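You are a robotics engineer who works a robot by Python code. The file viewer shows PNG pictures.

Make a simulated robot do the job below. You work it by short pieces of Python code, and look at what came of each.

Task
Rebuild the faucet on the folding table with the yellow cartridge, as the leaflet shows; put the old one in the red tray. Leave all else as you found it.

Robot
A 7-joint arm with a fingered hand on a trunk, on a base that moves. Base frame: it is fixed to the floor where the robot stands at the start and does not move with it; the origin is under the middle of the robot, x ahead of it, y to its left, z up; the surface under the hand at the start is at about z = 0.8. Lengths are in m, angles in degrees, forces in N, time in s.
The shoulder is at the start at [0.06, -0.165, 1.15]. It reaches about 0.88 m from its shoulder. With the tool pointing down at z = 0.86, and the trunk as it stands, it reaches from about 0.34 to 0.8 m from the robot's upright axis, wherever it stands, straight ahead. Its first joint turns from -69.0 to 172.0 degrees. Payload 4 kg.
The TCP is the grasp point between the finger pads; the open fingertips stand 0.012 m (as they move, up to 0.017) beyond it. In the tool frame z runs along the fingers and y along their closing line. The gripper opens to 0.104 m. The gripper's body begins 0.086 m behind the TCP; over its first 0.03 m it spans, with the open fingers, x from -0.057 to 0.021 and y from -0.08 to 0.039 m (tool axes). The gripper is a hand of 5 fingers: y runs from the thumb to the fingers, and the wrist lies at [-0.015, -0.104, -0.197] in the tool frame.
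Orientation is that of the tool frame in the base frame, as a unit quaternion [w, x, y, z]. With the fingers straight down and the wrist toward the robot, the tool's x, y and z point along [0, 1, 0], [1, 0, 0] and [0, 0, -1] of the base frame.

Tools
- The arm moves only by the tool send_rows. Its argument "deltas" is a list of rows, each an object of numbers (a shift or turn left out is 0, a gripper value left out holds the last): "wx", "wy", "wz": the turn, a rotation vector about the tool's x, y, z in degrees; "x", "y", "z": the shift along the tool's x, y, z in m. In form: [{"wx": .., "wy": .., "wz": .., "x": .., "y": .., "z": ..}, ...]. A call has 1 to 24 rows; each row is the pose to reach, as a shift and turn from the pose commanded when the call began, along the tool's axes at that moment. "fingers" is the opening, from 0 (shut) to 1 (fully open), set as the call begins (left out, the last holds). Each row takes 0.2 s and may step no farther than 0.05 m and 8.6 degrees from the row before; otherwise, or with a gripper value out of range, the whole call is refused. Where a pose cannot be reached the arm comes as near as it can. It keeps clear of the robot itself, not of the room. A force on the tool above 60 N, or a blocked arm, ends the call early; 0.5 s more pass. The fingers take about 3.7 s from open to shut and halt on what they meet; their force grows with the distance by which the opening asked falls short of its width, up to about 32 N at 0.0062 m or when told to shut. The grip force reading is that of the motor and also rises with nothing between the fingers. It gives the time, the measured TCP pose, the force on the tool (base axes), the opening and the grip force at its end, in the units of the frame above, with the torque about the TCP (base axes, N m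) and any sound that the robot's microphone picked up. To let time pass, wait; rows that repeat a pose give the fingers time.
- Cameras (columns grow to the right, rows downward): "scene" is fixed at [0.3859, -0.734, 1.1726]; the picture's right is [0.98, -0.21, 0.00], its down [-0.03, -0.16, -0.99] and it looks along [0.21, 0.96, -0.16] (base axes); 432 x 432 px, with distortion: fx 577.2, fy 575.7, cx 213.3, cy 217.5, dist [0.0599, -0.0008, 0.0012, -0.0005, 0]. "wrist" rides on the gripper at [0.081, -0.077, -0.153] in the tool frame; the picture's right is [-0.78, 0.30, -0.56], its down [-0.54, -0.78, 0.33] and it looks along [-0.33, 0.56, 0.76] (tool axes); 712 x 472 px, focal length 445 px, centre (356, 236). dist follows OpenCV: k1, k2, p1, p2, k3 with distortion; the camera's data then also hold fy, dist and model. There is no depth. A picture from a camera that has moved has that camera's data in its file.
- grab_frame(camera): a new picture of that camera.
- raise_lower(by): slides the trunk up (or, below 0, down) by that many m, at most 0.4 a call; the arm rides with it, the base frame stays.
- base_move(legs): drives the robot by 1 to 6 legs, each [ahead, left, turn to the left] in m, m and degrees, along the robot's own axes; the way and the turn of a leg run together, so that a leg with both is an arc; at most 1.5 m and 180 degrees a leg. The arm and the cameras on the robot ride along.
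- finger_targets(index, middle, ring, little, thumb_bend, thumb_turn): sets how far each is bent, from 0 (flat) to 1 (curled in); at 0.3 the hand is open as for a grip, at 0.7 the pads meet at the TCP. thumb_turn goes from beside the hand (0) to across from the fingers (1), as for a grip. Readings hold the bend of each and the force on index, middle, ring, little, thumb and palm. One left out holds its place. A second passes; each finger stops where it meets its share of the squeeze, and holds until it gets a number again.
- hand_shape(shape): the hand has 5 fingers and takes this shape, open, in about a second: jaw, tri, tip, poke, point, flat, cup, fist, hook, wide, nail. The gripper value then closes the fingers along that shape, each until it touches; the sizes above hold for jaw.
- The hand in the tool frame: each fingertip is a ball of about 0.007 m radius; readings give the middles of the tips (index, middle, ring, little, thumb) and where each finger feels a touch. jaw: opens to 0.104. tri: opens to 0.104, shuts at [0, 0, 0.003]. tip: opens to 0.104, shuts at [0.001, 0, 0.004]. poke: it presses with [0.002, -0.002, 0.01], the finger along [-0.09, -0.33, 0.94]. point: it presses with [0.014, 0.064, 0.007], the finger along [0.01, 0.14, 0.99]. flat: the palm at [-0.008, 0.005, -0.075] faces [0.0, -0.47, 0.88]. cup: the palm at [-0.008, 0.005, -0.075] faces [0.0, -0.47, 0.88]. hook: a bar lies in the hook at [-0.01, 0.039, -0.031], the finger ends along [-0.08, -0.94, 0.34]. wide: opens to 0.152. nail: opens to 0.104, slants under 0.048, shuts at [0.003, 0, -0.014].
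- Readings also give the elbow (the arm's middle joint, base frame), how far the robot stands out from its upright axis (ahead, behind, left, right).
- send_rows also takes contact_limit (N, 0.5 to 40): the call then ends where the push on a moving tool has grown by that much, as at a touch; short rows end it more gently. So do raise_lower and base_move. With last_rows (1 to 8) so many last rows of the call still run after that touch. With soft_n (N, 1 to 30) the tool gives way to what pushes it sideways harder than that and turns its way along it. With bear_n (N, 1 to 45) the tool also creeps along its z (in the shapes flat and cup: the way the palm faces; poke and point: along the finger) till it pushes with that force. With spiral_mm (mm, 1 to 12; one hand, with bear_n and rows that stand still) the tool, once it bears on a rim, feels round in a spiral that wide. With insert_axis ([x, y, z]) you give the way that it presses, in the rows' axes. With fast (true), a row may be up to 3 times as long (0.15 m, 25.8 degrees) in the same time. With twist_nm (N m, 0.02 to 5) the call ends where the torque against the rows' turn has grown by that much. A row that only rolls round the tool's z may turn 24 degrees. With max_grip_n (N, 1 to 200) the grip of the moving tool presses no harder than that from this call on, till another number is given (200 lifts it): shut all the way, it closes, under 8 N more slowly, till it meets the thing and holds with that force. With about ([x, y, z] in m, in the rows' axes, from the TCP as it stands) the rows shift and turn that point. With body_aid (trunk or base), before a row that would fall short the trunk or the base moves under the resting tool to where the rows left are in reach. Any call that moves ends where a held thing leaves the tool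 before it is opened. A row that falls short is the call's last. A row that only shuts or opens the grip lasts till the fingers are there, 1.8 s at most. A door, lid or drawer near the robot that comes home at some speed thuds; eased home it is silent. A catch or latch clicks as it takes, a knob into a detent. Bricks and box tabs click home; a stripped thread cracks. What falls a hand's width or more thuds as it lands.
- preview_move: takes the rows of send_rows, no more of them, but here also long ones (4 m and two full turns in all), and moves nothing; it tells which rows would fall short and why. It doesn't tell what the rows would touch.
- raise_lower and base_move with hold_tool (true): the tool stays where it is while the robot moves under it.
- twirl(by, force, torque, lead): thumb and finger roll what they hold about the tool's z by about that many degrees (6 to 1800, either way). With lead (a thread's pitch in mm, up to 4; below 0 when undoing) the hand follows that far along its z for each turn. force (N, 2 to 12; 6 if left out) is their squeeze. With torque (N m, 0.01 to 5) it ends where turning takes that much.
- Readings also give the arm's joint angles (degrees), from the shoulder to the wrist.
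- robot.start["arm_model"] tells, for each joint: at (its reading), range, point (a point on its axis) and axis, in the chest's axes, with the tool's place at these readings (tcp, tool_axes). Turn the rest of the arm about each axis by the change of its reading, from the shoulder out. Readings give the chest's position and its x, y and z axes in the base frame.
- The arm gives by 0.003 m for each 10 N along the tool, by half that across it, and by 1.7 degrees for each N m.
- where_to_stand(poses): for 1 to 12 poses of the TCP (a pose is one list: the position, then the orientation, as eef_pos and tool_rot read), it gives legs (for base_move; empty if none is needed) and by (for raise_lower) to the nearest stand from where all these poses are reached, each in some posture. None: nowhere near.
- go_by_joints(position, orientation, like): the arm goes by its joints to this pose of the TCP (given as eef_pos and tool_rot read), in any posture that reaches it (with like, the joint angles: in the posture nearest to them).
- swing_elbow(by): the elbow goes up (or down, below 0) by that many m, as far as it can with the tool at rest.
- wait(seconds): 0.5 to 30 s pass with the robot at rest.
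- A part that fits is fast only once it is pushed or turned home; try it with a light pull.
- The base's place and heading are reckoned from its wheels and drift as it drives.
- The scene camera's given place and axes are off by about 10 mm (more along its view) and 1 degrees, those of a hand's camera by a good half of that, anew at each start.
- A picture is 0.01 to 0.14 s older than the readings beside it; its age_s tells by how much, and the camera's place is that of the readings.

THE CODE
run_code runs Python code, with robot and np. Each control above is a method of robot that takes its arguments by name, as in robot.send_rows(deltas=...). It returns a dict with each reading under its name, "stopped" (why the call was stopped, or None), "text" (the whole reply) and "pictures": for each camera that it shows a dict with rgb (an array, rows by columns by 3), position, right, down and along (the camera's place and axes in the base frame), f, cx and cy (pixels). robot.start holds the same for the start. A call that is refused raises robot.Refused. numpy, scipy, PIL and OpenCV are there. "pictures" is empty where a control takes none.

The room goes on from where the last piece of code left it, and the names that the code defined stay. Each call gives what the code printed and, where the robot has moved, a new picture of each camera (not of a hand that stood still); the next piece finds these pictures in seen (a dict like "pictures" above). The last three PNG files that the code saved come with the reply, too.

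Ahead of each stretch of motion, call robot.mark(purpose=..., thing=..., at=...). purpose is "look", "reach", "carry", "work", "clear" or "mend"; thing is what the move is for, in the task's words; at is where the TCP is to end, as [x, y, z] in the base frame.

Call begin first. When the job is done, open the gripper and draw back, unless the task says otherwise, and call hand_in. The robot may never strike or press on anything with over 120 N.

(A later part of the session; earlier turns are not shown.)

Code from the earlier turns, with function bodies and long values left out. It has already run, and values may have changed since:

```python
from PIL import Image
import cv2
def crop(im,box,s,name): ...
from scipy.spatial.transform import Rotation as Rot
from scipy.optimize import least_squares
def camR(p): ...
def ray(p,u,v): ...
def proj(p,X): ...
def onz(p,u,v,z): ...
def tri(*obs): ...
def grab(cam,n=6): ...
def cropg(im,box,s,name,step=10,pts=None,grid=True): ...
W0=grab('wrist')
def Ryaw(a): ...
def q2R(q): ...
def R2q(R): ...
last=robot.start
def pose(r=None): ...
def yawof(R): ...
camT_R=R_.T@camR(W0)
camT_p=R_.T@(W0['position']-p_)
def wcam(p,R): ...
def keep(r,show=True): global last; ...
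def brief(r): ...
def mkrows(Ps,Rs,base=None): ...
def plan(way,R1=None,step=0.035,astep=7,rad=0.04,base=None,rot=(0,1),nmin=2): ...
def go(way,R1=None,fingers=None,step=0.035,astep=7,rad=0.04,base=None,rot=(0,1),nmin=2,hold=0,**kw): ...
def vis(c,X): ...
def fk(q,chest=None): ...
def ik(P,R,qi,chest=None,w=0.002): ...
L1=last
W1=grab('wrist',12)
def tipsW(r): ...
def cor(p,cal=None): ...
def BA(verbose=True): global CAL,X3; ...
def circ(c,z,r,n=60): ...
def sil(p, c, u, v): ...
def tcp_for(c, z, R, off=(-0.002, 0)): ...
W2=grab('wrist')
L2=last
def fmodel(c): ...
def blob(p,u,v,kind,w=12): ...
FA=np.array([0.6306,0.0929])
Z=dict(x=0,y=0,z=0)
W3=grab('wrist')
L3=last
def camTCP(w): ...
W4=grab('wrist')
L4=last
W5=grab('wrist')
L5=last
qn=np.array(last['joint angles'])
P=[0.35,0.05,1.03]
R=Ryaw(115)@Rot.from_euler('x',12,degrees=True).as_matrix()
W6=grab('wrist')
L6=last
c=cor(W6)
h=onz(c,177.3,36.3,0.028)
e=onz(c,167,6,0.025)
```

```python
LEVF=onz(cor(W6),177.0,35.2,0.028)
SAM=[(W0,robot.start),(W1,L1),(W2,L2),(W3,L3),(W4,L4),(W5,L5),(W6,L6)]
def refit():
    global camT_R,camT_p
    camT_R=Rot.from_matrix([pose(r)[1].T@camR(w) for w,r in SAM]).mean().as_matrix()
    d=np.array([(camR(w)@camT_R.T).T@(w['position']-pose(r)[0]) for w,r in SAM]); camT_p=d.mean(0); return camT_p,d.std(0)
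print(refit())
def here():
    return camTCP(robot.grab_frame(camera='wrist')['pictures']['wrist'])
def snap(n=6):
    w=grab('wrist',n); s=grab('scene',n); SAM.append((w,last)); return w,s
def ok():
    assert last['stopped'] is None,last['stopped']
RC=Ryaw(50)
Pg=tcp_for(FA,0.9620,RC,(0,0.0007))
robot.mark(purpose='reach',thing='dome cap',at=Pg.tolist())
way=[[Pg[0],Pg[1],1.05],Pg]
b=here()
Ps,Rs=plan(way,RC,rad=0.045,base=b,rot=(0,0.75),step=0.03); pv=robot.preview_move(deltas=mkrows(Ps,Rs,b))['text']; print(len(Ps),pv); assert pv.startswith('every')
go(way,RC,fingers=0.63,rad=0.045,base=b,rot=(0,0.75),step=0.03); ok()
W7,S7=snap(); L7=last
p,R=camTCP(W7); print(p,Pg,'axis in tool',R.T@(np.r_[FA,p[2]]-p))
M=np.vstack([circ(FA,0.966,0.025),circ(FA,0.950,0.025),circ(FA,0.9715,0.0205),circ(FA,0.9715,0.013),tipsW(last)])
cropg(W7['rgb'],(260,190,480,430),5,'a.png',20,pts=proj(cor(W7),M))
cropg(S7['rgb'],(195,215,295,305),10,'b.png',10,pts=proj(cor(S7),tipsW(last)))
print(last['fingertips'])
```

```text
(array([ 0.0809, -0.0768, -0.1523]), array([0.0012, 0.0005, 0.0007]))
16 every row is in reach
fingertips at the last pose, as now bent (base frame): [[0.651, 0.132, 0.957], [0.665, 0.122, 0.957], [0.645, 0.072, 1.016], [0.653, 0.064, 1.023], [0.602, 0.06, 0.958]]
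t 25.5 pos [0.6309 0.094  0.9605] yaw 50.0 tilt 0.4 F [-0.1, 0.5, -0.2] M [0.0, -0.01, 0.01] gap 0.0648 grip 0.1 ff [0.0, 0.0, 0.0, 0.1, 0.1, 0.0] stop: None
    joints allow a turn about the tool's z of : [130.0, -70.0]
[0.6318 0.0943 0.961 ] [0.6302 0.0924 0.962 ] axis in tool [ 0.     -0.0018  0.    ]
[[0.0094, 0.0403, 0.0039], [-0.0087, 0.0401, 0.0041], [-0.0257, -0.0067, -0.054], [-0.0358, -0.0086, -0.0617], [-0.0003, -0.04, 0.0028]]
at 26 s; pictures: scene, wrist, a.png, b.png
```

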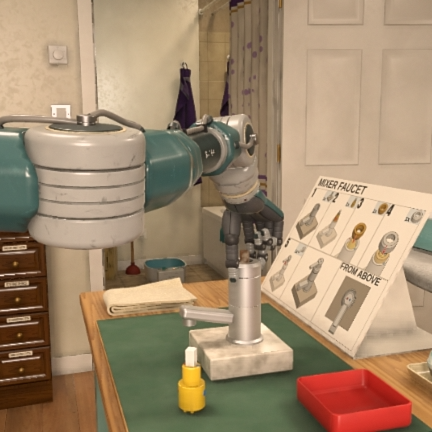

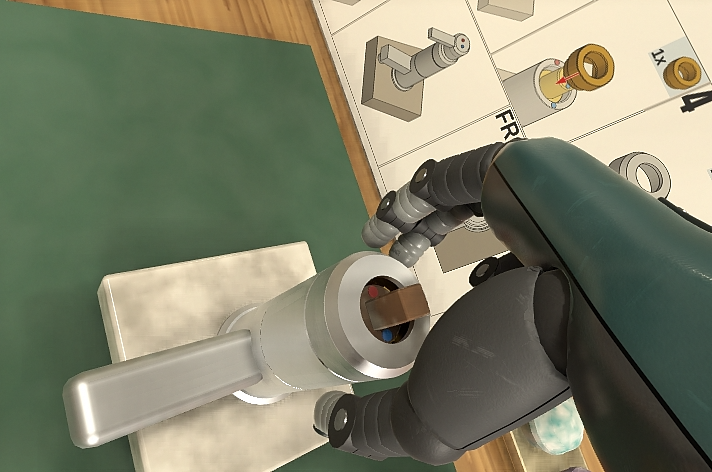

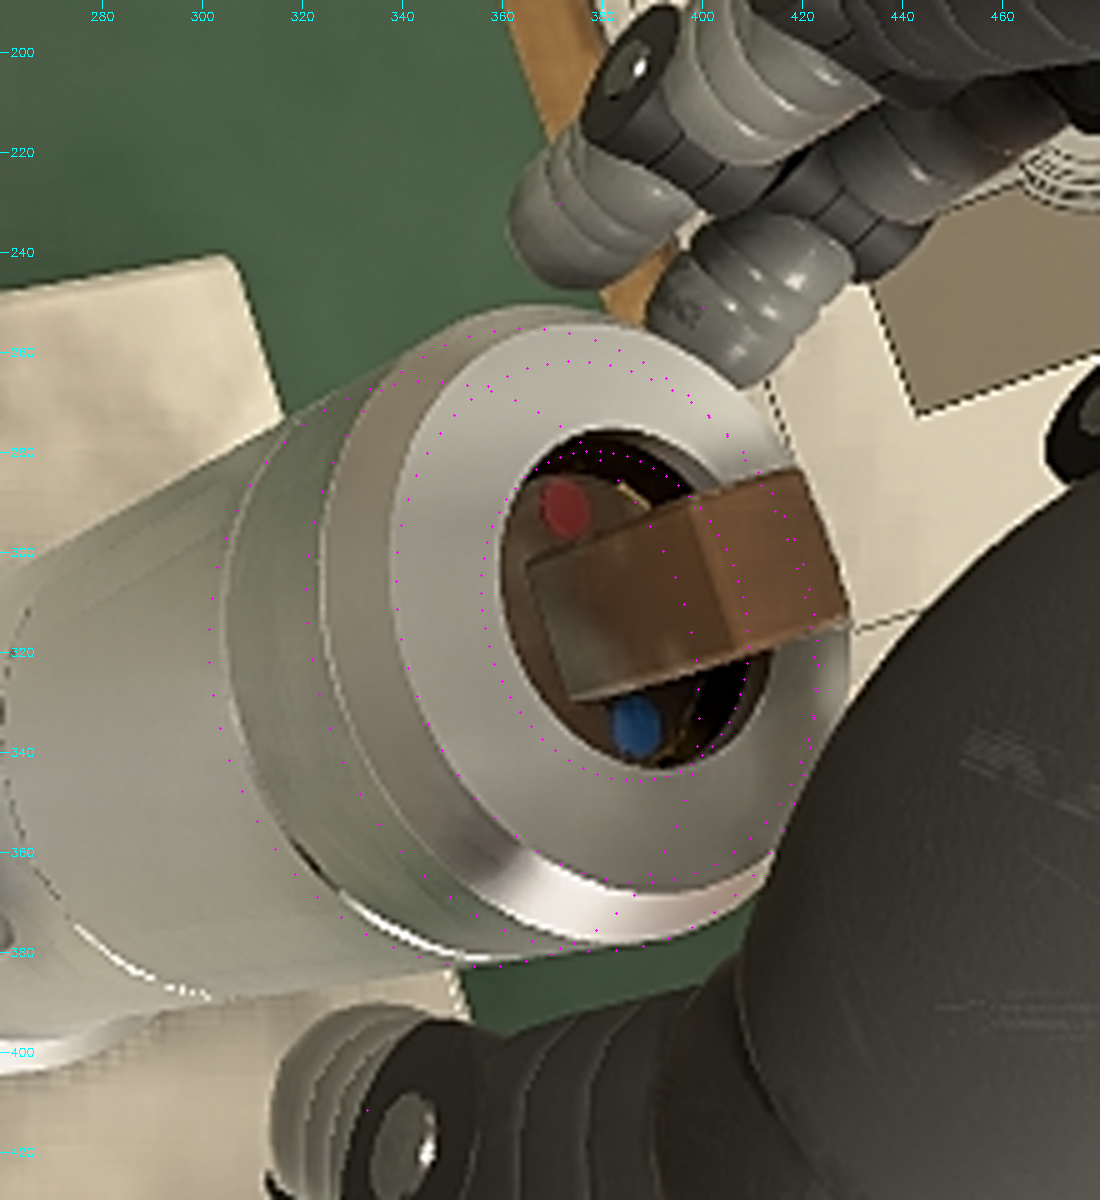

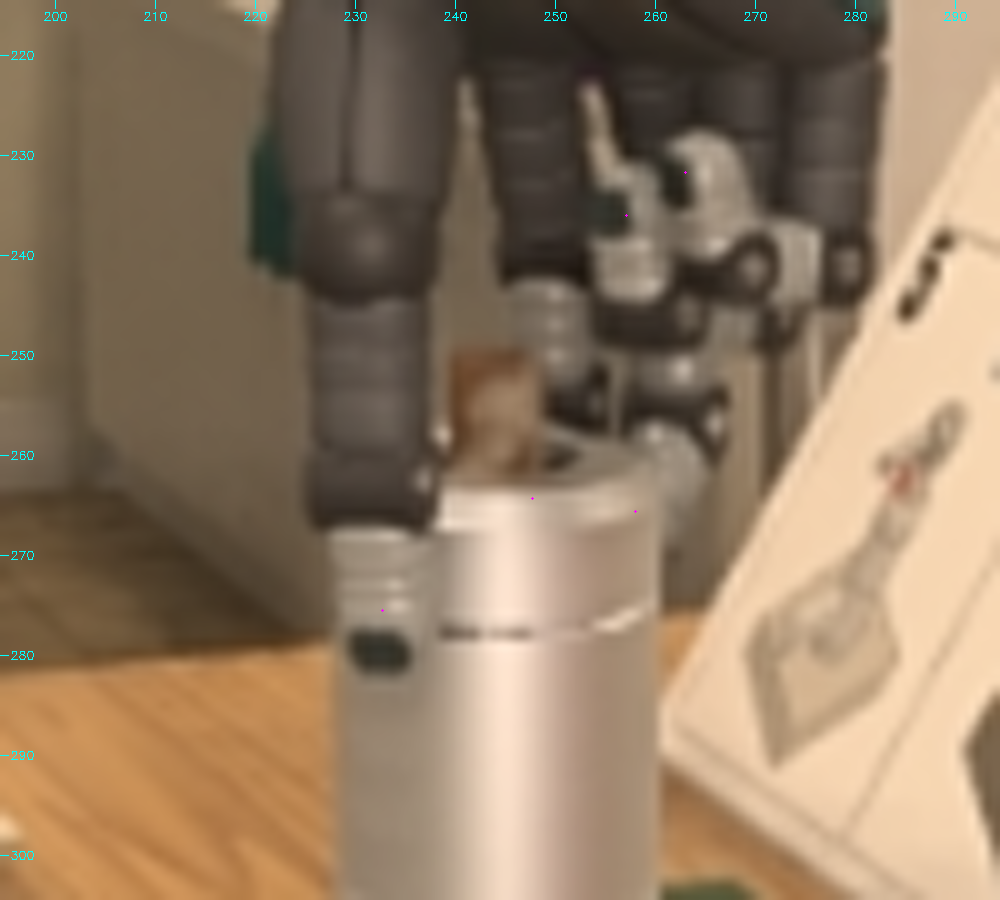

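```python
print(refit())
def TC(): return cor(wcam(np.zeros(3),np.eye(3)))
def avgpose(w,r):
    p1,R1=camTCP(w);p2,R2=pose(r); return (p1+p2)/2,Rot.from_matrix([R1,R2]).mean().as_matrix()
print(proj(TC(),np.array(L7['fingertips'])[[0,1,4]]), proj(TC(),np.array(L2['fingertips'])[[0,1,4]]), proj(TC(),np.array(L1['fingertips'])[[0,1,2,4]]))
print(sil(S7,FA,244,260),sil(S7,FA,243.8,249.8))
def px(X,Y,x0=260,y0=190,s=5): return (X/s+x0-.5,Y/s+y0-.5)
def fitc(cam,uvs,z,r=None):
    P=np.array([onz(cam,u,v,z)[:2] for u,v in uvs])
    f=lambda x: np.linalg.norm(P-x[:2],axis=1)-(x[2] if r is None else r)
    s=least_squares(f,np.r_[P.mean(0),0.02] if r is None else P.mean(0)); return s.x,np.abs(s.fun).max()
hole=[px(*q) for q in [(612,428),(540,460),(500,560),(520,660),(590,745),(665,769),(740,735),(770,670),(700,460)]]
top=[px(*q) for q in [(575,323),(460,380),(390,560),(420,720),(520,850),(650,892),(760,855),(850,640),(740,400)]]
shoulder=[px(*q) for q in [(320,550),(345,420),(420,340),(530,304),(350,720),(440,865),(610,943),(740,905)]]
seam=[px(*q) for q in [(222,600),(255,470),(245,750),(330,885),(480,960)]]
p,R=avgpose(W7,L7); print(p)
for n,uv,z in (('hole',hole,0.973),('top',top,0.971),('shoulder',shoulder,0.966),('seam',seam,0.950)):
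    for dz in (-0.001,0,0.001): print(n,z+dz,fitc(TC(),uv,p[2]-z-dz))
stem=[px(*q) for q in [(692,502),(798,468),(851,620),(742,657)]]
print([onz(TC(),*q,p[2]-0.989) for q in stem])
```

```text
(array([ 0.0809, -0.0767, -0.1523]), array([0.0011, 0.0006, 0.0006]))
[[373.0367 229.3069]
 [401.8016 250.175 ]
 [335.0189 410.1187]] [[371.5628 234.6743]
 [399.8679 253.4625]
 [334.258  406.9227]] [[390.014  205.4405]
 [414.2057 223.5209]
 [443.8025 238.3362]
 [316.9332 465.8332]]
(0.0013, 0.9735) (0.001, 0.9897)
[0.6313 0.0941 0.9607]
hole 0.972 (array([-0.0012,  0.0003,  0.0136]), np.float64(0.00011590911143045252))
hole 0.973 (array([-0.0006, -0.0003,  0.0135]), np.float64(0.00011506156934065759))
hole 0.974 (array([-0.    , -0.0008,  0.0134]), np.float64(0.0001142140064095791))
top 0.97 (array([-0.0016,  0.0006,  0.0228]), np.float64(0.0003837306059304678))
top 0.971 (array([-0.001 ,  0.    ,  0.0226]), np.float64(0.00038096509492724015))
top 0.972 (array([-0.0004, -0.0006,  0.0225]), np.float64(0.00037819954876696163))
shoulder 0.965 (array([-0.0017,  0.0011,  0.0263]), np.float64(0.0005541442030784806))
shoulder 0.966 (array([-0.0011,  0.0005,  0.0261]), np.float64(0.0005502894416580702))
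shoulder 0.967 (array([-0.0006, -0.    ,  0.0259]), np.float64(0.0005464346783816201))
seam 0.949 (array([-0.002 ,  0.0014,  0.0266]), np.float64(9.658050722253717e-05))
seam 0.95 (array([-0.0015,  0.0009,  0.0264]), np.float64(9.597595629131164e-05))
seam 0.951 (array([-0.001 ,  0.0004,  0.0263]), np.float64(9.53714053371496e-05))
[array([ 0.0074, -0.001 , -0.0283]), array([-0.0007,  0.0067, -0.0283]), array([-0.0086, -0.0019, -0.0283]), array([-0.0001, -0.0095, -0.0283])]
at 26 s; pictures: none, as the robot has not moved
```

```python
robot.mark(purpose='reach',thing='dome cap',at=[FA[0],FA[1],0.962])
keep(robot.send_rows(deltas=[dict(x=-0.0003,y=-0.0008,z=-0.0015)]*5,fingers=0.44,max_grip_n=10)); print(last['fingertips'],last['bend'])
W8,S8=snap(); L8=last
cropg(W8['rgb'],(260,190,480,430),4,'a.png',20)
```

```text
t 27.0 pos [0.6302 0.0927 0.9619] yaw 50.0 tilt 0.4 F [1.0, 1.7, -0.5] M [0.04, -0.02, -0.02] gap 0.0451 grip 2.8 ff [4.0, 2.3, 0.0, 0.0, 4.1, 0.0] stop: None
    mean force : [0.47, 1.1, 0.15]
    touch : [[0.0078, 0.0258, 0.0042], [-0.0069, 0.0255, 0.0039], None, None, [0.0011, -0.0237, 0.0032]]
    joints allow a turn about the tool's z of : [130.0, -70.0]
[[0.0092, 0.03, 0.0039], [-0.008, 0.0295, 0.004], [-0.0246, -0.0073, -0.062], [-0.0358, -0.0081, -0.0668], [0.0002, -0.0293, 0.0034]] [0.52, 0.52, 0.99, 1.0, 0.52, 1.0]
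at 27 s; pictures: scene, wrist, a.png
```

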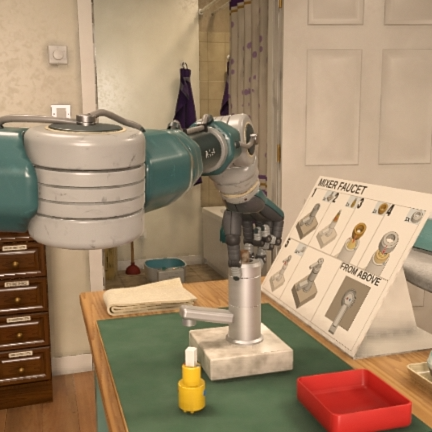

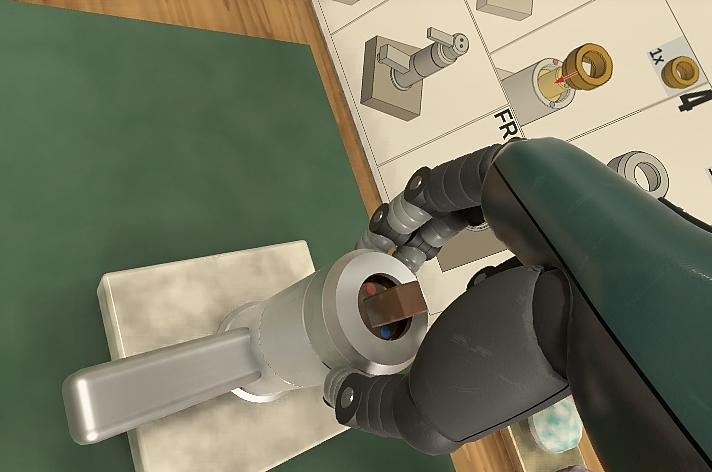

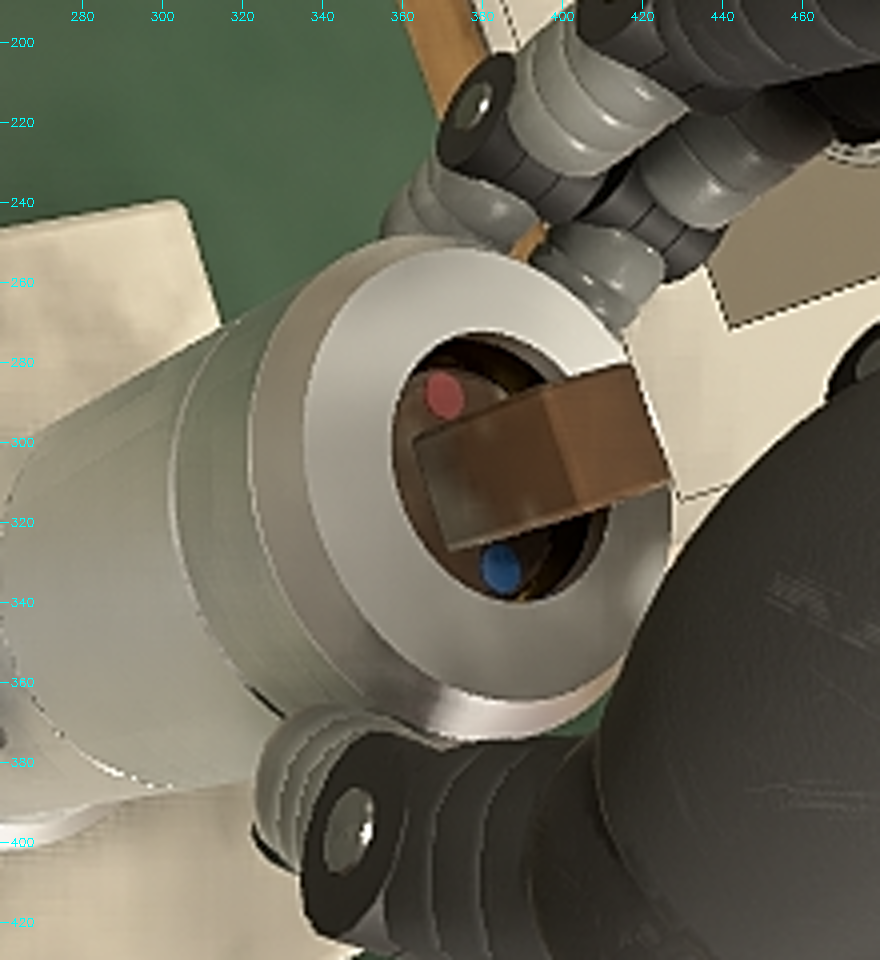

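```python
robot.mark(purpose='work',thing='dome cap',at=[FA[0],FA[1],0.976])
keep(robot.send_rows(deltas=[Z]*3,fingers=0.405,max_grip_n=10)); print(last['fingertips'],last['bend'])
W8,S8=snap(); L8=last
keep(robot.send_rows(deltas=[dict(z=-0.002*(i+1)) for i in range(8)],contact_limit=12)); print(last['fingertips'],last['bend'])
W9,S9=snap(); L9=last
def side(ims,box,s,name):
    x0,y0,x1,y1=box
    a=np.hstack([cv2.resize(np.clip(i['rgb'][y0:y1,x0:x1],0,255).astype(np.uint8),None,fx=s,fy=s,interpolation=cv2.INTER_CUBIC) for i in ims]); Image.fromarray(a).save(name)
side([W8,W9],(260,190,480,430),4,'a.png'); side([S8,S9],(205,220,285,300),9,'b.png')
```

```text
t 27.9 pos [0.6301 0.0924 0.9618] yaw 49.9 tilt 0.4 F [1.9, 1.7, -0.4] M [0.02, 0.01, -0.01] gap 0.045 grip 10.3 ff [6.7, 4.5, 0.0, 0.0, 7.9, 0.0] stop: None
    mean force : [1.8, 1.77, 0.49]
    touch : [[0.0094, 0.0258, 0.0038], [-0.0072, 0.0251, 0.0033], None, None, [0.0006, -0.0234, 0.0023]]
    joints allow a turn about the tool's z of : [130.0, -70.0]
[[0.0092, 0.03, 0.0039], [-0.008, 0.0299, 0.0032], [-0.025, -0.0049, -0.0654], [-0.0375, -0.0063, -0.0699], [0.0, -0.0286, 0.0023]] [0.52, 0.53, 1.0, 1.0, 0.53, 1.0]
t 29.9 pos [0.6278 0.092  0.9781] yaw 50.0 tilt 0.4 F [0.2, 0.5, -0.9] M [-0.03, 0.02, 0.01] gap 0.0443 grip 10.0 ff [6.1, 3.4, 0.1, 0.0, 9.5, 0.1] stop: None
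    touch : [[0.0083, 0.0256, 0.0035], [-0.0074, 0.0231, 0.0031], None, None, [0.002, -0.025, 0.0035]]
    joints allow a turn about the tool's z of : [130.0, -70.0]
    heard : pop
[[0.0084, 0.0299, 0.0042], [-0.0086, 0.0293, 0.0032], [-0.025, -0.0049, -0.0654], [-0.0375, -0.0063, -0.0699], [0.0012, -0.0298, 0.0031]] [0.52, 0.53, 1.0, 1.0, 0.53, 1.0]
at 30 s; pictures: scene, wrist, a.png, b.png
```

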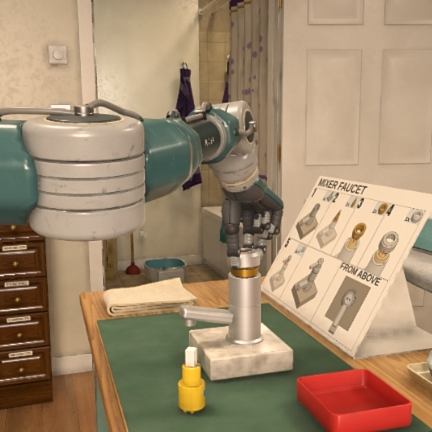

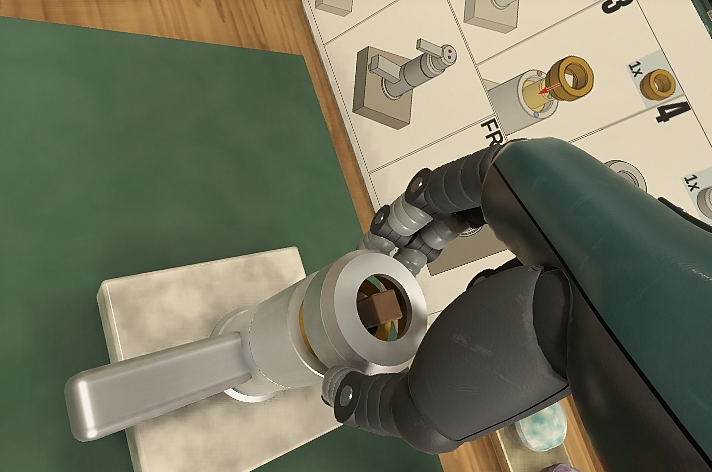

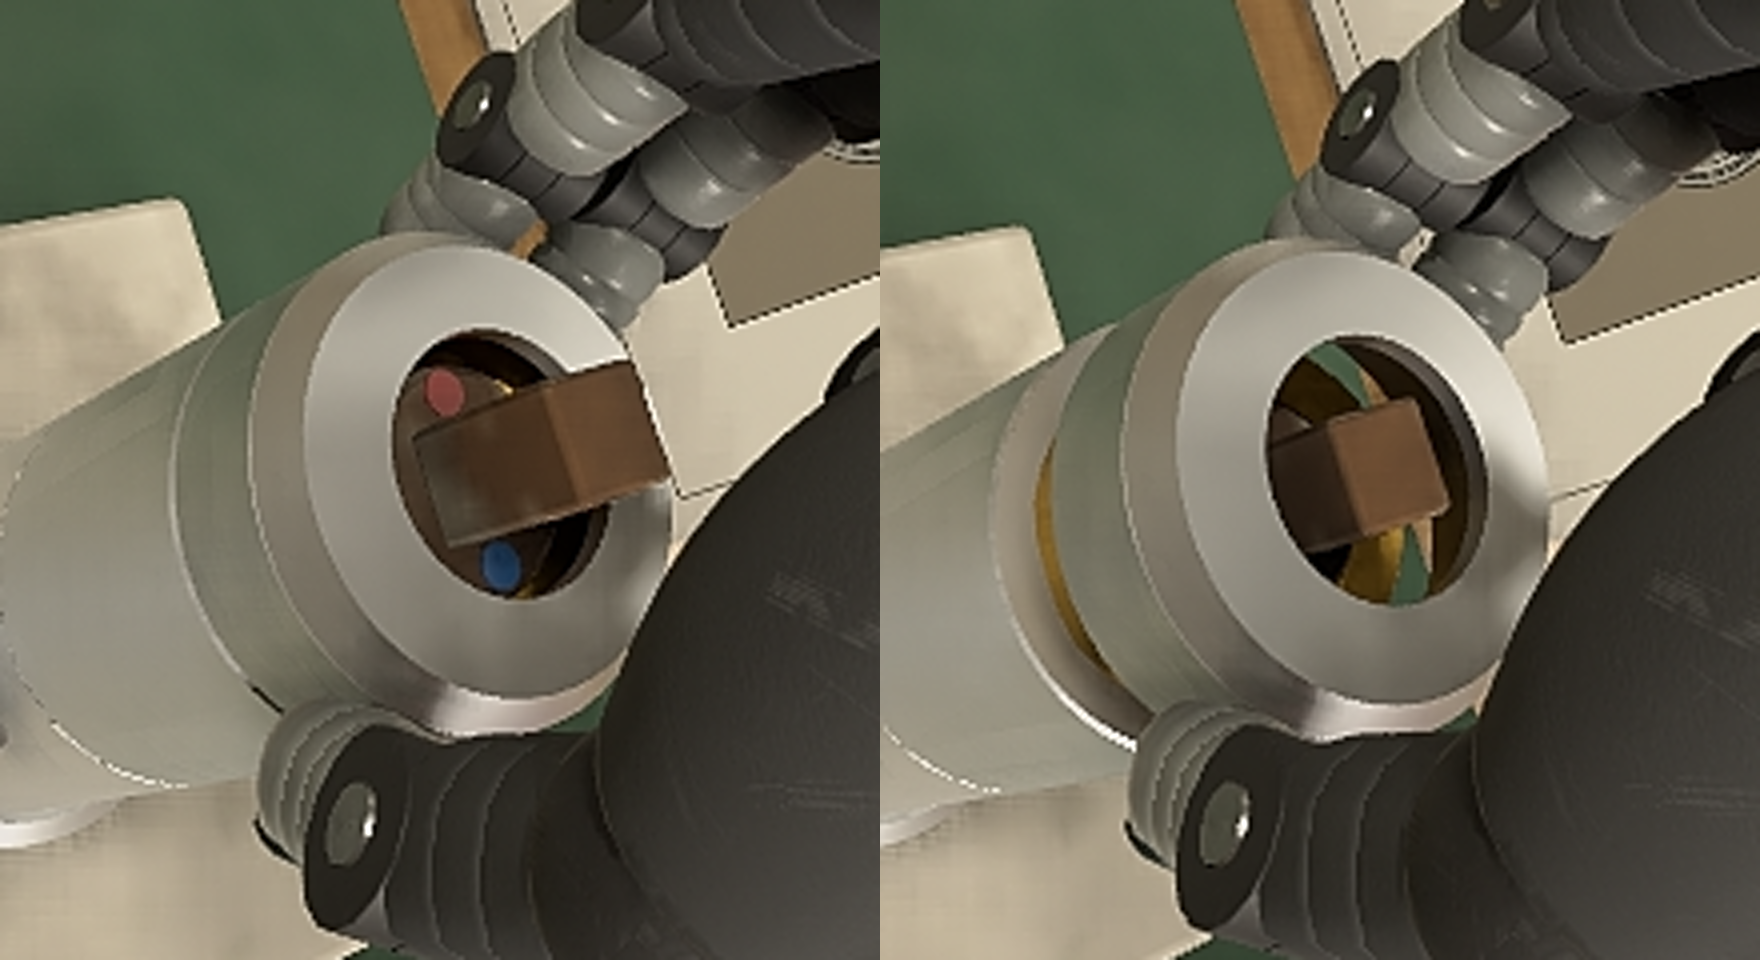

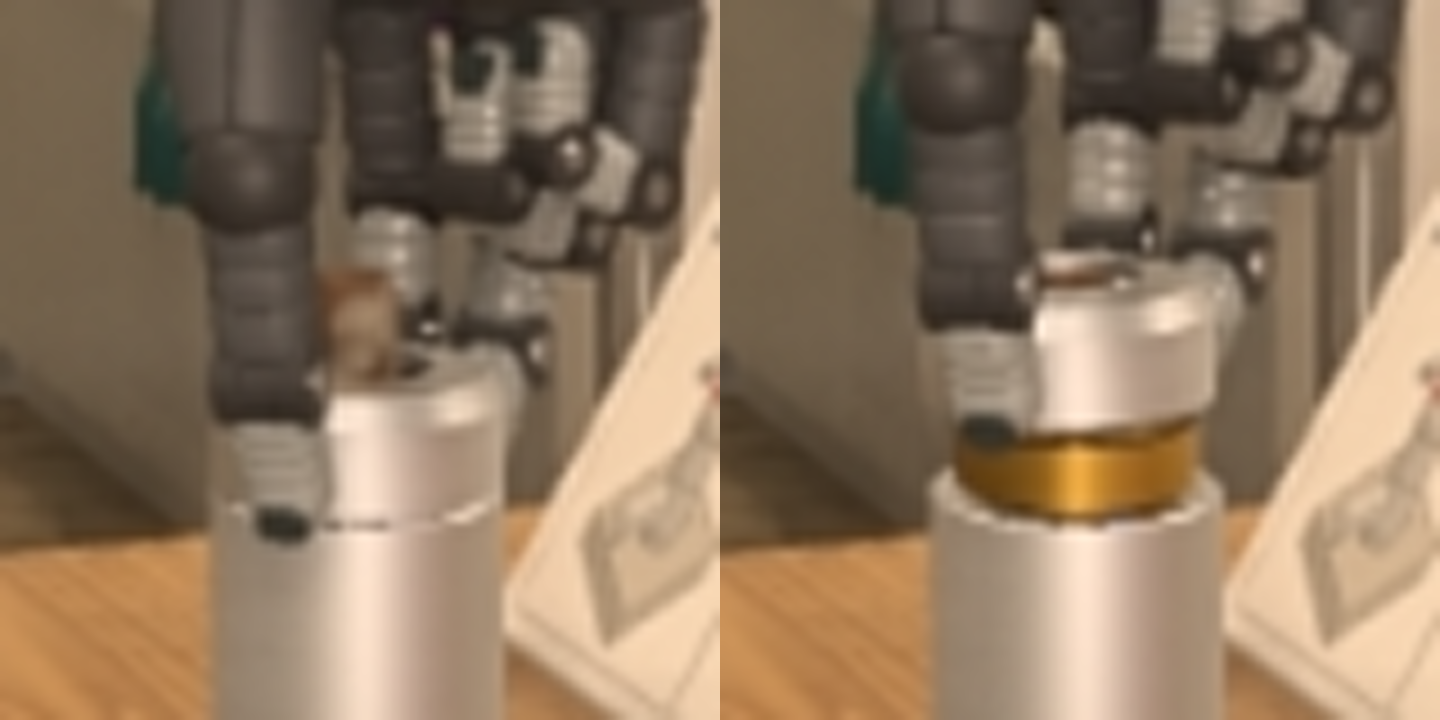

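```python
def track(a,b,u,v,w=12,s=10):
    A=a['rgb'].mean(2).astype(np.float32);B=b['rgb'].mean(2).astype(np.float32)
    r=cv2.matchTemplate(B[v-w-s:v+w+s+1,u-w-s:u+w+s+1],A[v-w:v+w+1,u-w:u+w+1],cv2.TM_CCOEFF_NORMED)
    y,x=np.unravel_index(r.argmax(),r.shape)
    def sub(m,c,p): return 0.5*(m-p)/(m-2*c+p)
    dx=sub(*r[y,x-1:x+2]) if 0<x<2*s else 0; dy=sub(*r[y-1:y+2,x]) if 0<y<2*s else 0
    return (round(float(x-s+dx),2),round(float(y-s+dy),2),round(float(r.max()),2))
keep(robot.send_rows(deltas=[dict(z=-0.002*(i+1),x=-0.0002*(i+1),y=0.0002*(i+1)) for i in range(6)],max_grip_n=5)); print(last['fingertips'],last['bend'])
W10,S10=snap(); L10=last
for a,b in ((W8,W9),(W9,W10)):
    print({k:track(a,b,*uv) for k,uv in {'thumb':(346,397),'index':(379,217),'middle':(415,259),'cap':(345,278),'cap2':(385,362)}.items()})
side([W9,W10],(260,190,480,430),4,'a.png'); side([S9,S10],(205,220,285,300),9,'b.png')
```

```text
t 31.4 pos [0.6326 0.0924 0.9906] yaw 50.0 tilt 0.4 F [-1.1, 0.4, -0.6] M [-0.05, 0.02, 0.02] gap 0.0454 grip 4.4 ff [3.8, 1.1, 0.0, 0.0, 4.8, 0.0] stop: None
    touch : [[0.0082, 0.0235, 0.0036], [-0.0068, 0.0242, 0.0034], None, None, [0.0008, -0.0253, 0.0028]]
    joints allow a turn about the tool's z of : [130.0, -70.0]
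[[0.0087, 0.0287, 0.0039], [-0.0075, 0.0299, 0.0036], [-0.0252, -0.0056, -0.0639], [-0.0375, -0.0063, -0.0699], [0.0001, -0.0309, 0.0029]] [0.53, 0.53, 1.0, 1.0, 0.53, 1.0]
{'thumb': (-1.71, 0.48, 0.87), 'index': (1.13, 2.25, 0.82), 'middle': (0.82, 2.95, 0.89), 'cap': (-1.85, 2.47, 0.98), 'cap2': (-4.15, 0.8, 0.87)}
{'thumb': (0.92, 3.24, 0.92), 'index': (-0.69, 0.33, 0.78), 'middle': (-1.42, -1.82, 0.7), 'cap': (-0.11, 1.74, 0.98), 'cap2': (2.09, 2.44, 0.87)}
at 31 s; pictures: scene, wrist, a.png, b.png
```

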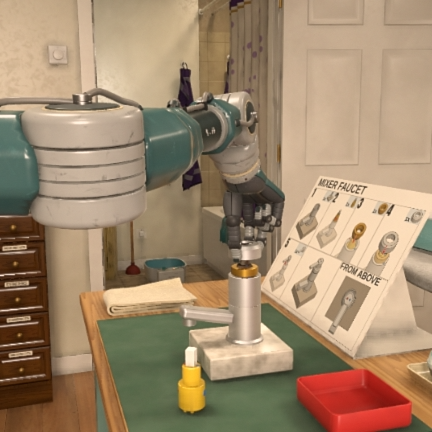

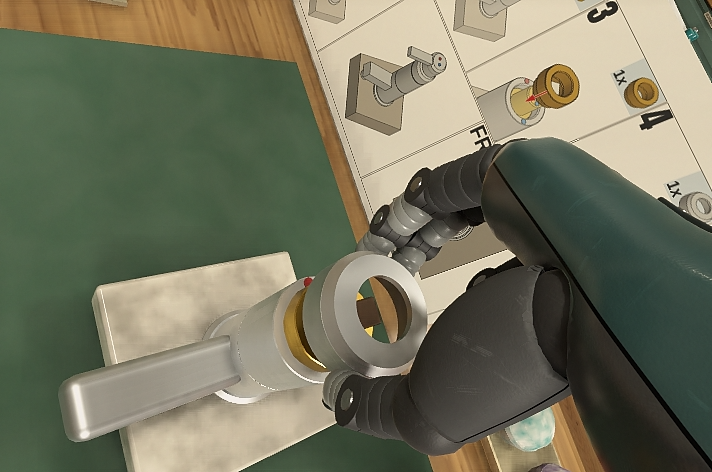

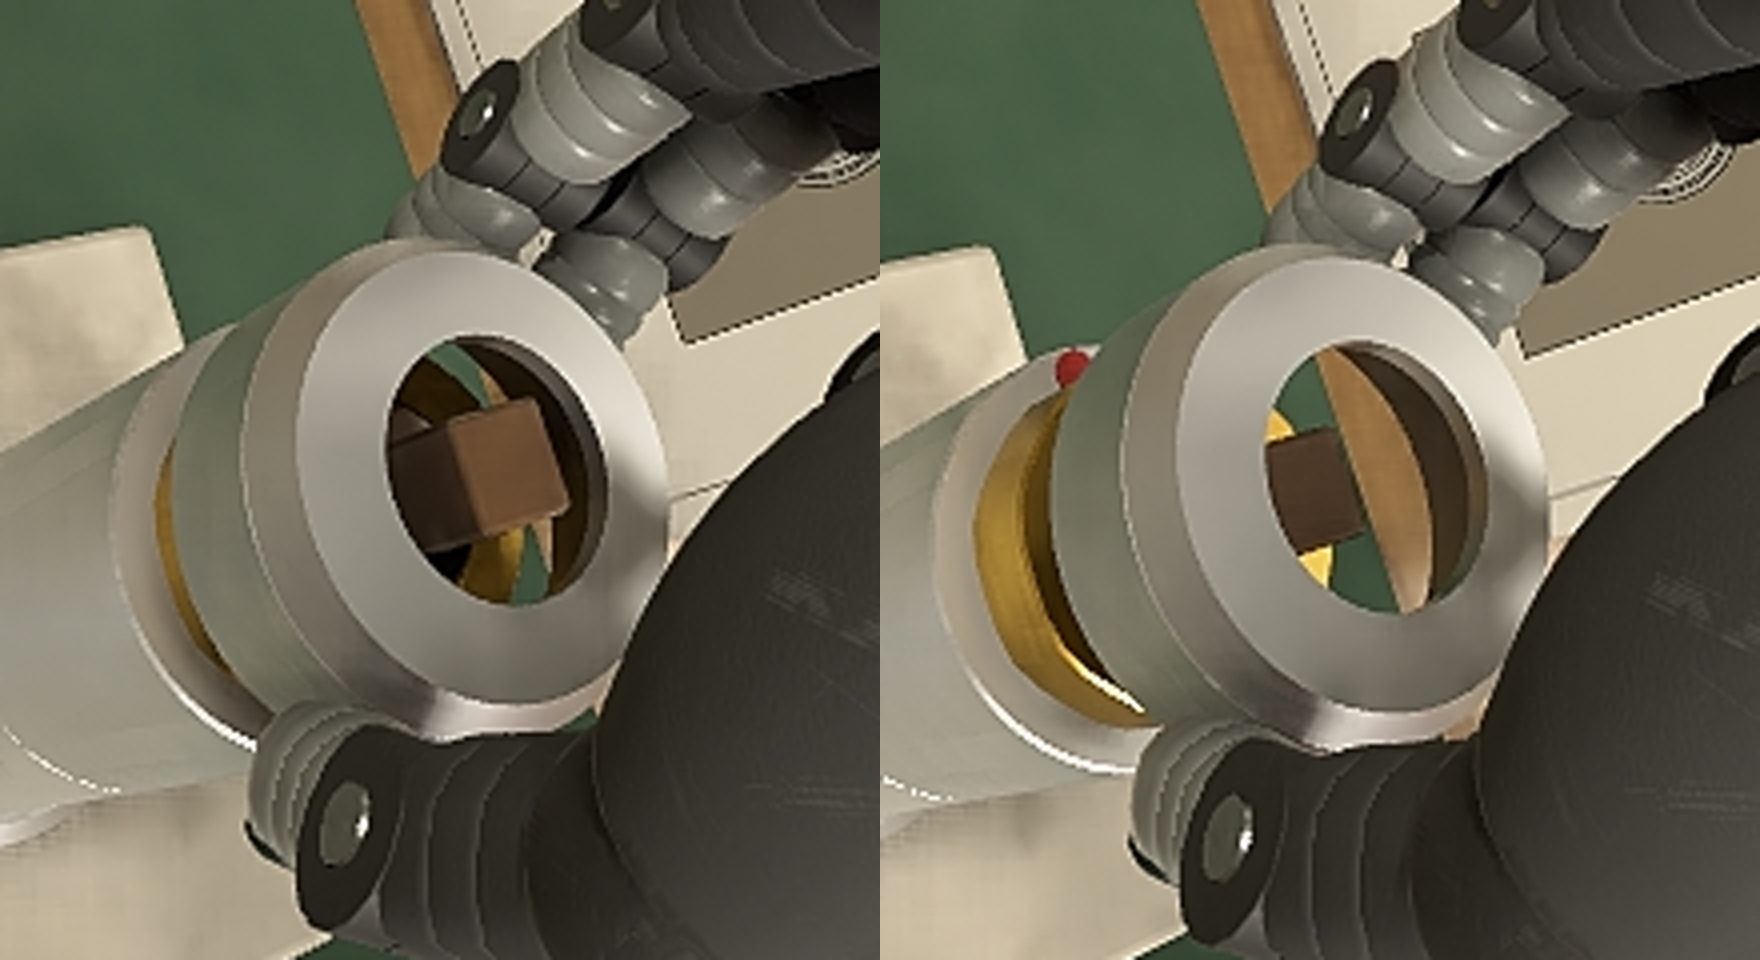

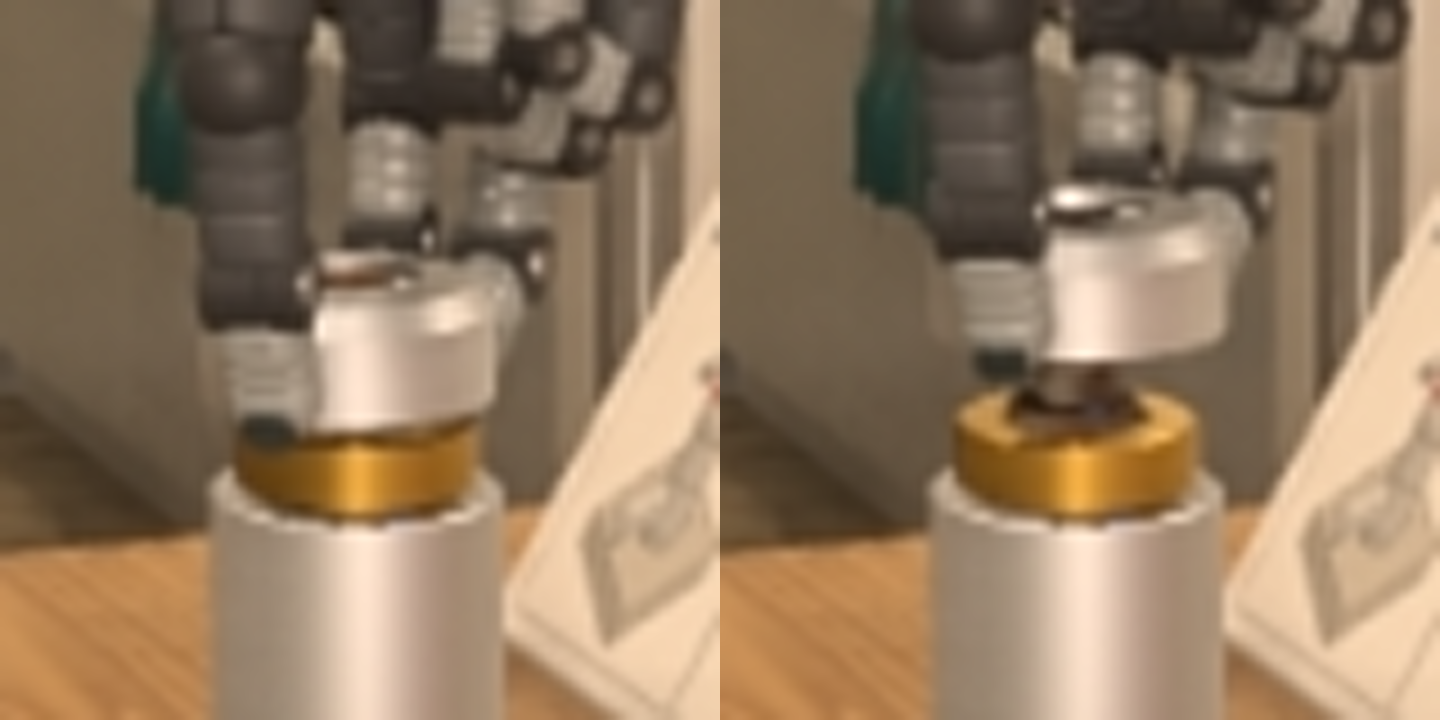

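```python
CP=np.array([0.555,0.235])
p,R=avgpose(W10,L10); b=(p,R)
way=[p+[0,0,0.035],[CP[0],CP[1],1.0],[CP[0],CP[1],0.838]]
Ps,Rs=plan(way,RC,rad=[0.018,0.09],base=b,step=0.028); pv=robot.preview_move(deltas=mkrows(Ps,Rs,b))['text']; print(len(Ps),pv); assert pv.startswith('every')
print(np.array(Ps[:7]))
robot.mark(purpose='carry',thing='dome cap',at=[CP[0],CP[1],0.827])
go(way,RC,rad=[0.018,0.09],base=b,step=0.028); ok()
W11,S11=snap(); L11=last
print({k:track(W10,W11,*uv) for k,uv in {'thumb':(346,397),'index':(379,217),'middle':(415,259),'cap':(345,278),'cap2':(385,362)}.items()})
side([W10,W11],(260,190,480,430),4,'a.png')
assert last['finger_gap']>0.04 and last['finger forces'][4]>2
keep(robot.send_rows(deltas=[dict(z=0.002*(i+1)) for i in range(10)],contact_limit=2.5))
W12,S12=snap(); L12=last
side([S11,S12],(150,280,230,360),9,'b.png')
```

```text
15 every row is in reach
fingertips at the last pose, as now bent (base frame): [[0.567, 0.264, 0.834], [0.581, 0.253, 0.835], [0.571, 0.215, 0.902], [0.58, 0.207, 0.908], [0.536, 0.212, 0.835]]
[[0.6318 0.0929 0.9962]
 [0.6317 0.093  1.0093]
 [0.6259 0.1038 1.0229]
 [0.613  0.1277 1.0191]
 [0.6001 0.1515 1.0149]
 [0.5873 0.1752 1.01  ]
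 [0.5753 0.1975 0.9999]]
t 35.5 pos [0.5569 0.2354 0.8371] yaw 50.0 tilt 0.2 F [-0.1, -0.2, -0.8] M [0.01, 0.01, -0.01] gap 0.0452 grip 5.2 ff [3.6, 0.8, 0.0, 0.1, 4.5, 0.0] stop: None
    touch : [[0.0088, 0.0255, 0.0035], [-0.0074, 0.0243, 0.005], None, None, [0.0007, -0.0259, 0.0034]]
    joints allow a turn about the tool's z of : [80.0, -70.0]
{'thumb': (-0.28, -1.25, 0.82), 'index': (-0.66, 0.34, 0.67), 'middle': (1.61, 1.22, 0.8), 'cap': (0.11, -1.61, 0.96), 'cap2': (-0.5, -1.85, 0.95)}
t 37.7 pos [0.5555 0.2357 0.8229] yaw 50.0 tilt 0.2 F [0.2, -0.2, 0.6] M [0.05, -0.03, -0.05] gap 0.045 grip 5.3 ff [5.1, 1.2, 0.0, 0.0, 4.4, 0.0] stop: stopped in row 9: the force on the tool changed by as much as was asked; the commanded pose now lies on the row's line, as far along as the tool got
    touch : [[0.0099, 0.0266, 0.0067], [-0.0068, 0.0238, 0.0043], None, None, [0.0, -0.0255, 0.0029]]
    joints allow a turn about the tool's z of : [80.0, -70.0]
    stopped in row 9 : the force on the tool changed by as much as was asked; the commanded pose now lies on the row's line, as far along as the tool got
at 38 s; pictures: scene, wrist, a.png, b.png
```

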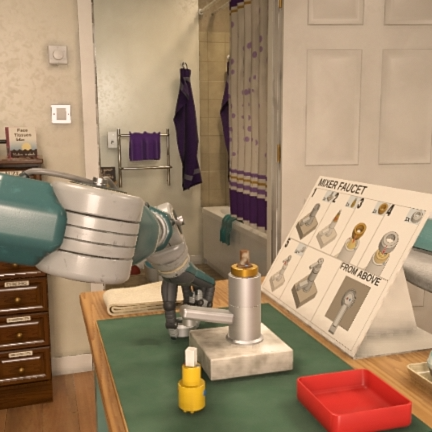

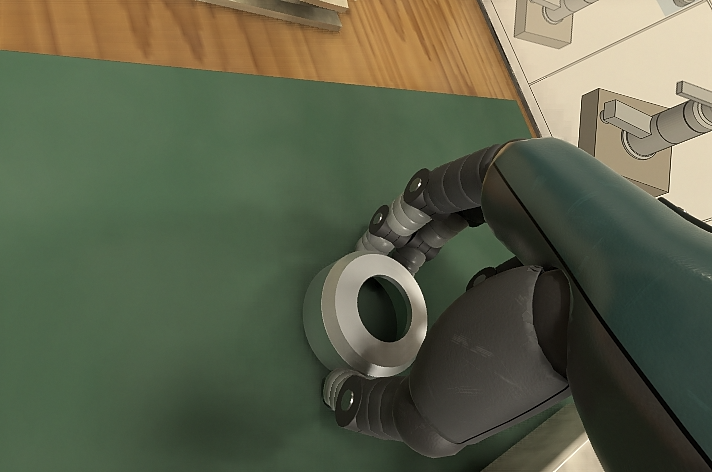

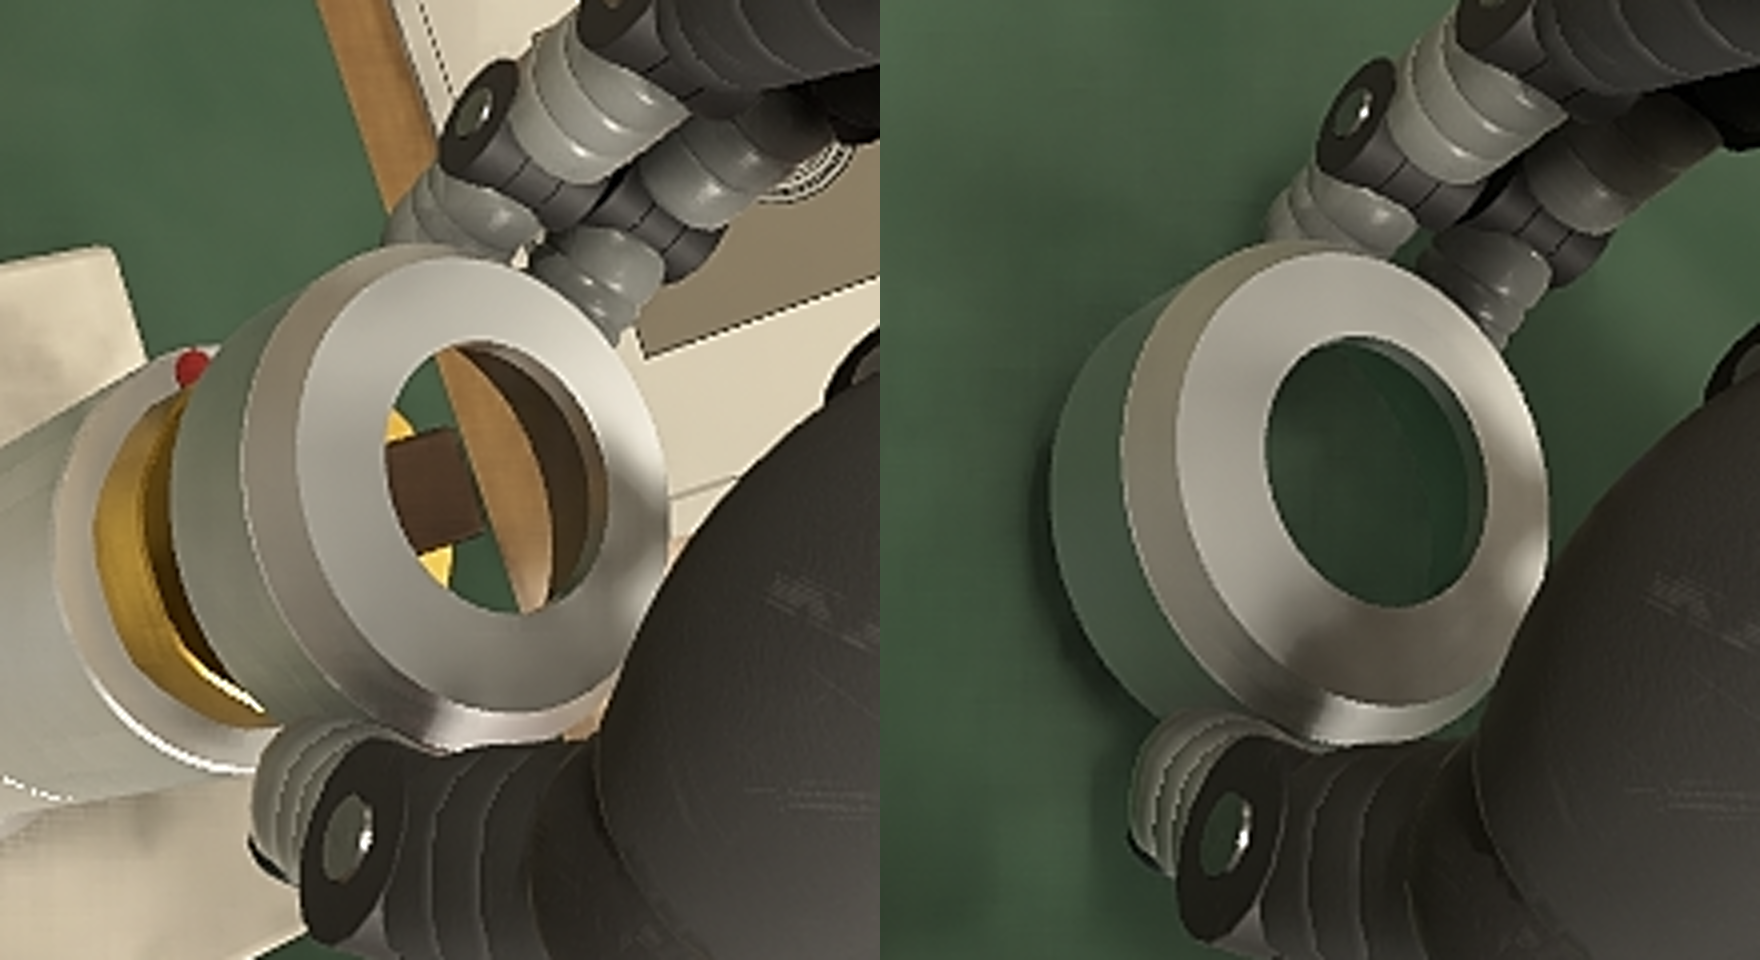

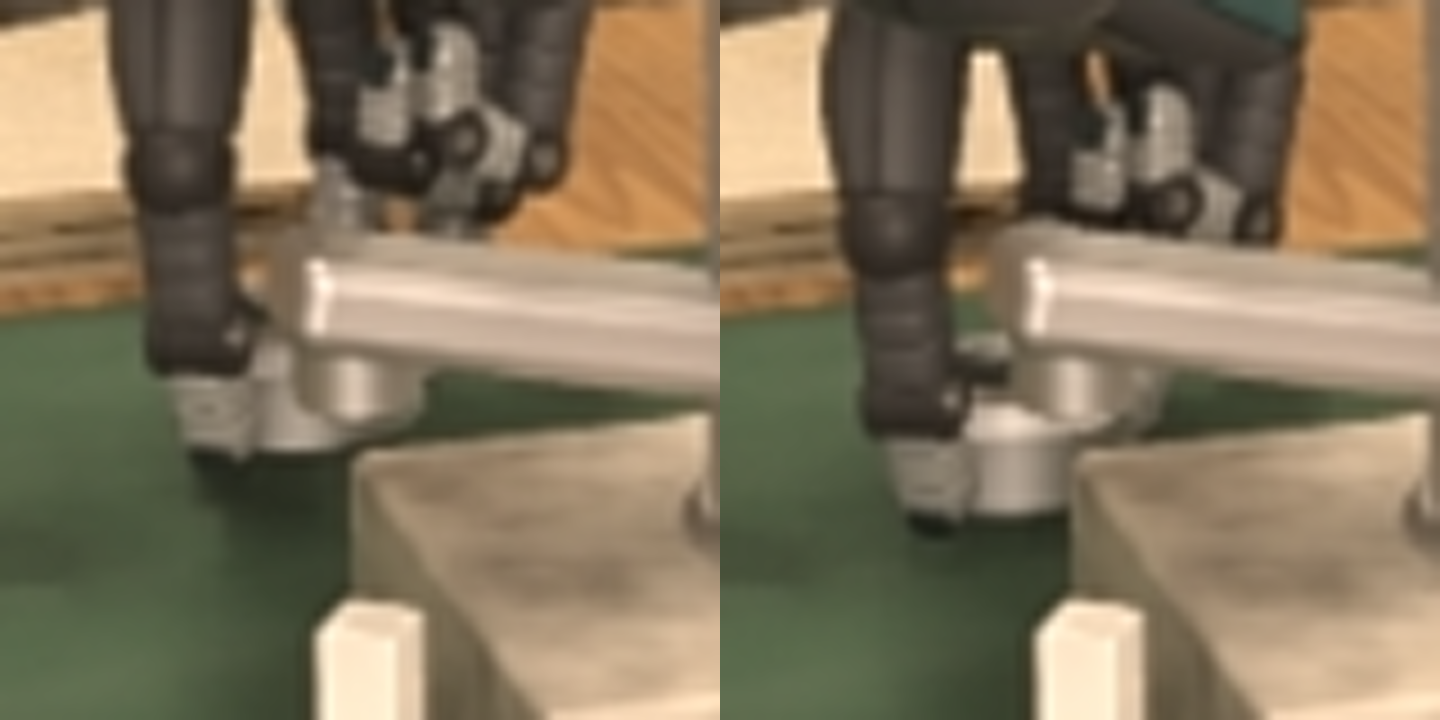

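```python
PCAP,_=avgpose(W12,L12); print(PCAP)
cropg(S12['rgb'],(215,240,275,290),16,'c.png',5)
print([sil(S12,FA,*uv) for uv in [(230.6,266.3),(257.5,266.3),(228,274.5),(260.5,274.5)]])
robot.mark(purpose='clear',thing='dome cap',at=(PCAP+[0,0,0.05]).tolist())
keep(robot.send_rows(deltas=[dict(z=-0.001)],fingers=0.56))
W13,S13=snap(); L13=last
Pg=tcp_for(FA,0.968,RC,(0,0.0005))
b=avgpose(W13,L13); p=b[0]
way=[[p[0],p[1],1.02],[Pg[0],Pg[1],1.035],Pg]
robot.mark(purpose='reach',thing='brass ring',at=Pg.tolist())
go(way,RC,fingers=0.53,rad=[0.1,0.035],base=b,step=0.035); ok()
W14,S14=snap(); L14=last
p,R=avgpose(W14,L14); print(p,R.T@(np.r_[FA,p[2]]-p))
cropg(W14['rgb'],(260,190,480,430),5,'a.png',20)
cropg(S14['rgb'],(195,215,295,305),10,'b.png',10)
```

```text
[0.5554 0.2351 0.8236]
[(-0.0196, 0.9633), (0.0222, 0.9635), (-0.0237, 0.9501), (0.0269, 0.9504)]
t 38.4 pos [0.5556 0.2354 0.8233] yaw 50.0 tilt 0.2 F [0.3, 0.8, 0.1] M [0.03, 0.01, 0.01] gap 0.0473 grip 0.0 ff [0.1, 0.1, 0.0, 0.0, 0.1, 0.0] stop: None
    joints allow a turn about the tool's z of : [80.0, -70.0]
t 42.0 pos [0.6261 0.0923 0.9697] yaw 50.0 tilt 0.2 F [0.5, -0.4, -0.5] M [-0.01, 0.0, 0.0] gap 0.0552 grip 0.1 ff [0.0, 0.0, 0.0, 0.0, 0.0, 0.1] stop: None
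    joints allow a turn about the tool's z of : [140.0, -70.0]
[0.6264 0.0924 0.969 ] [-0.0029  0.0031  0.    ]
at 42 s; pictures: scene, wrist, c.png, a.png, b.png
```

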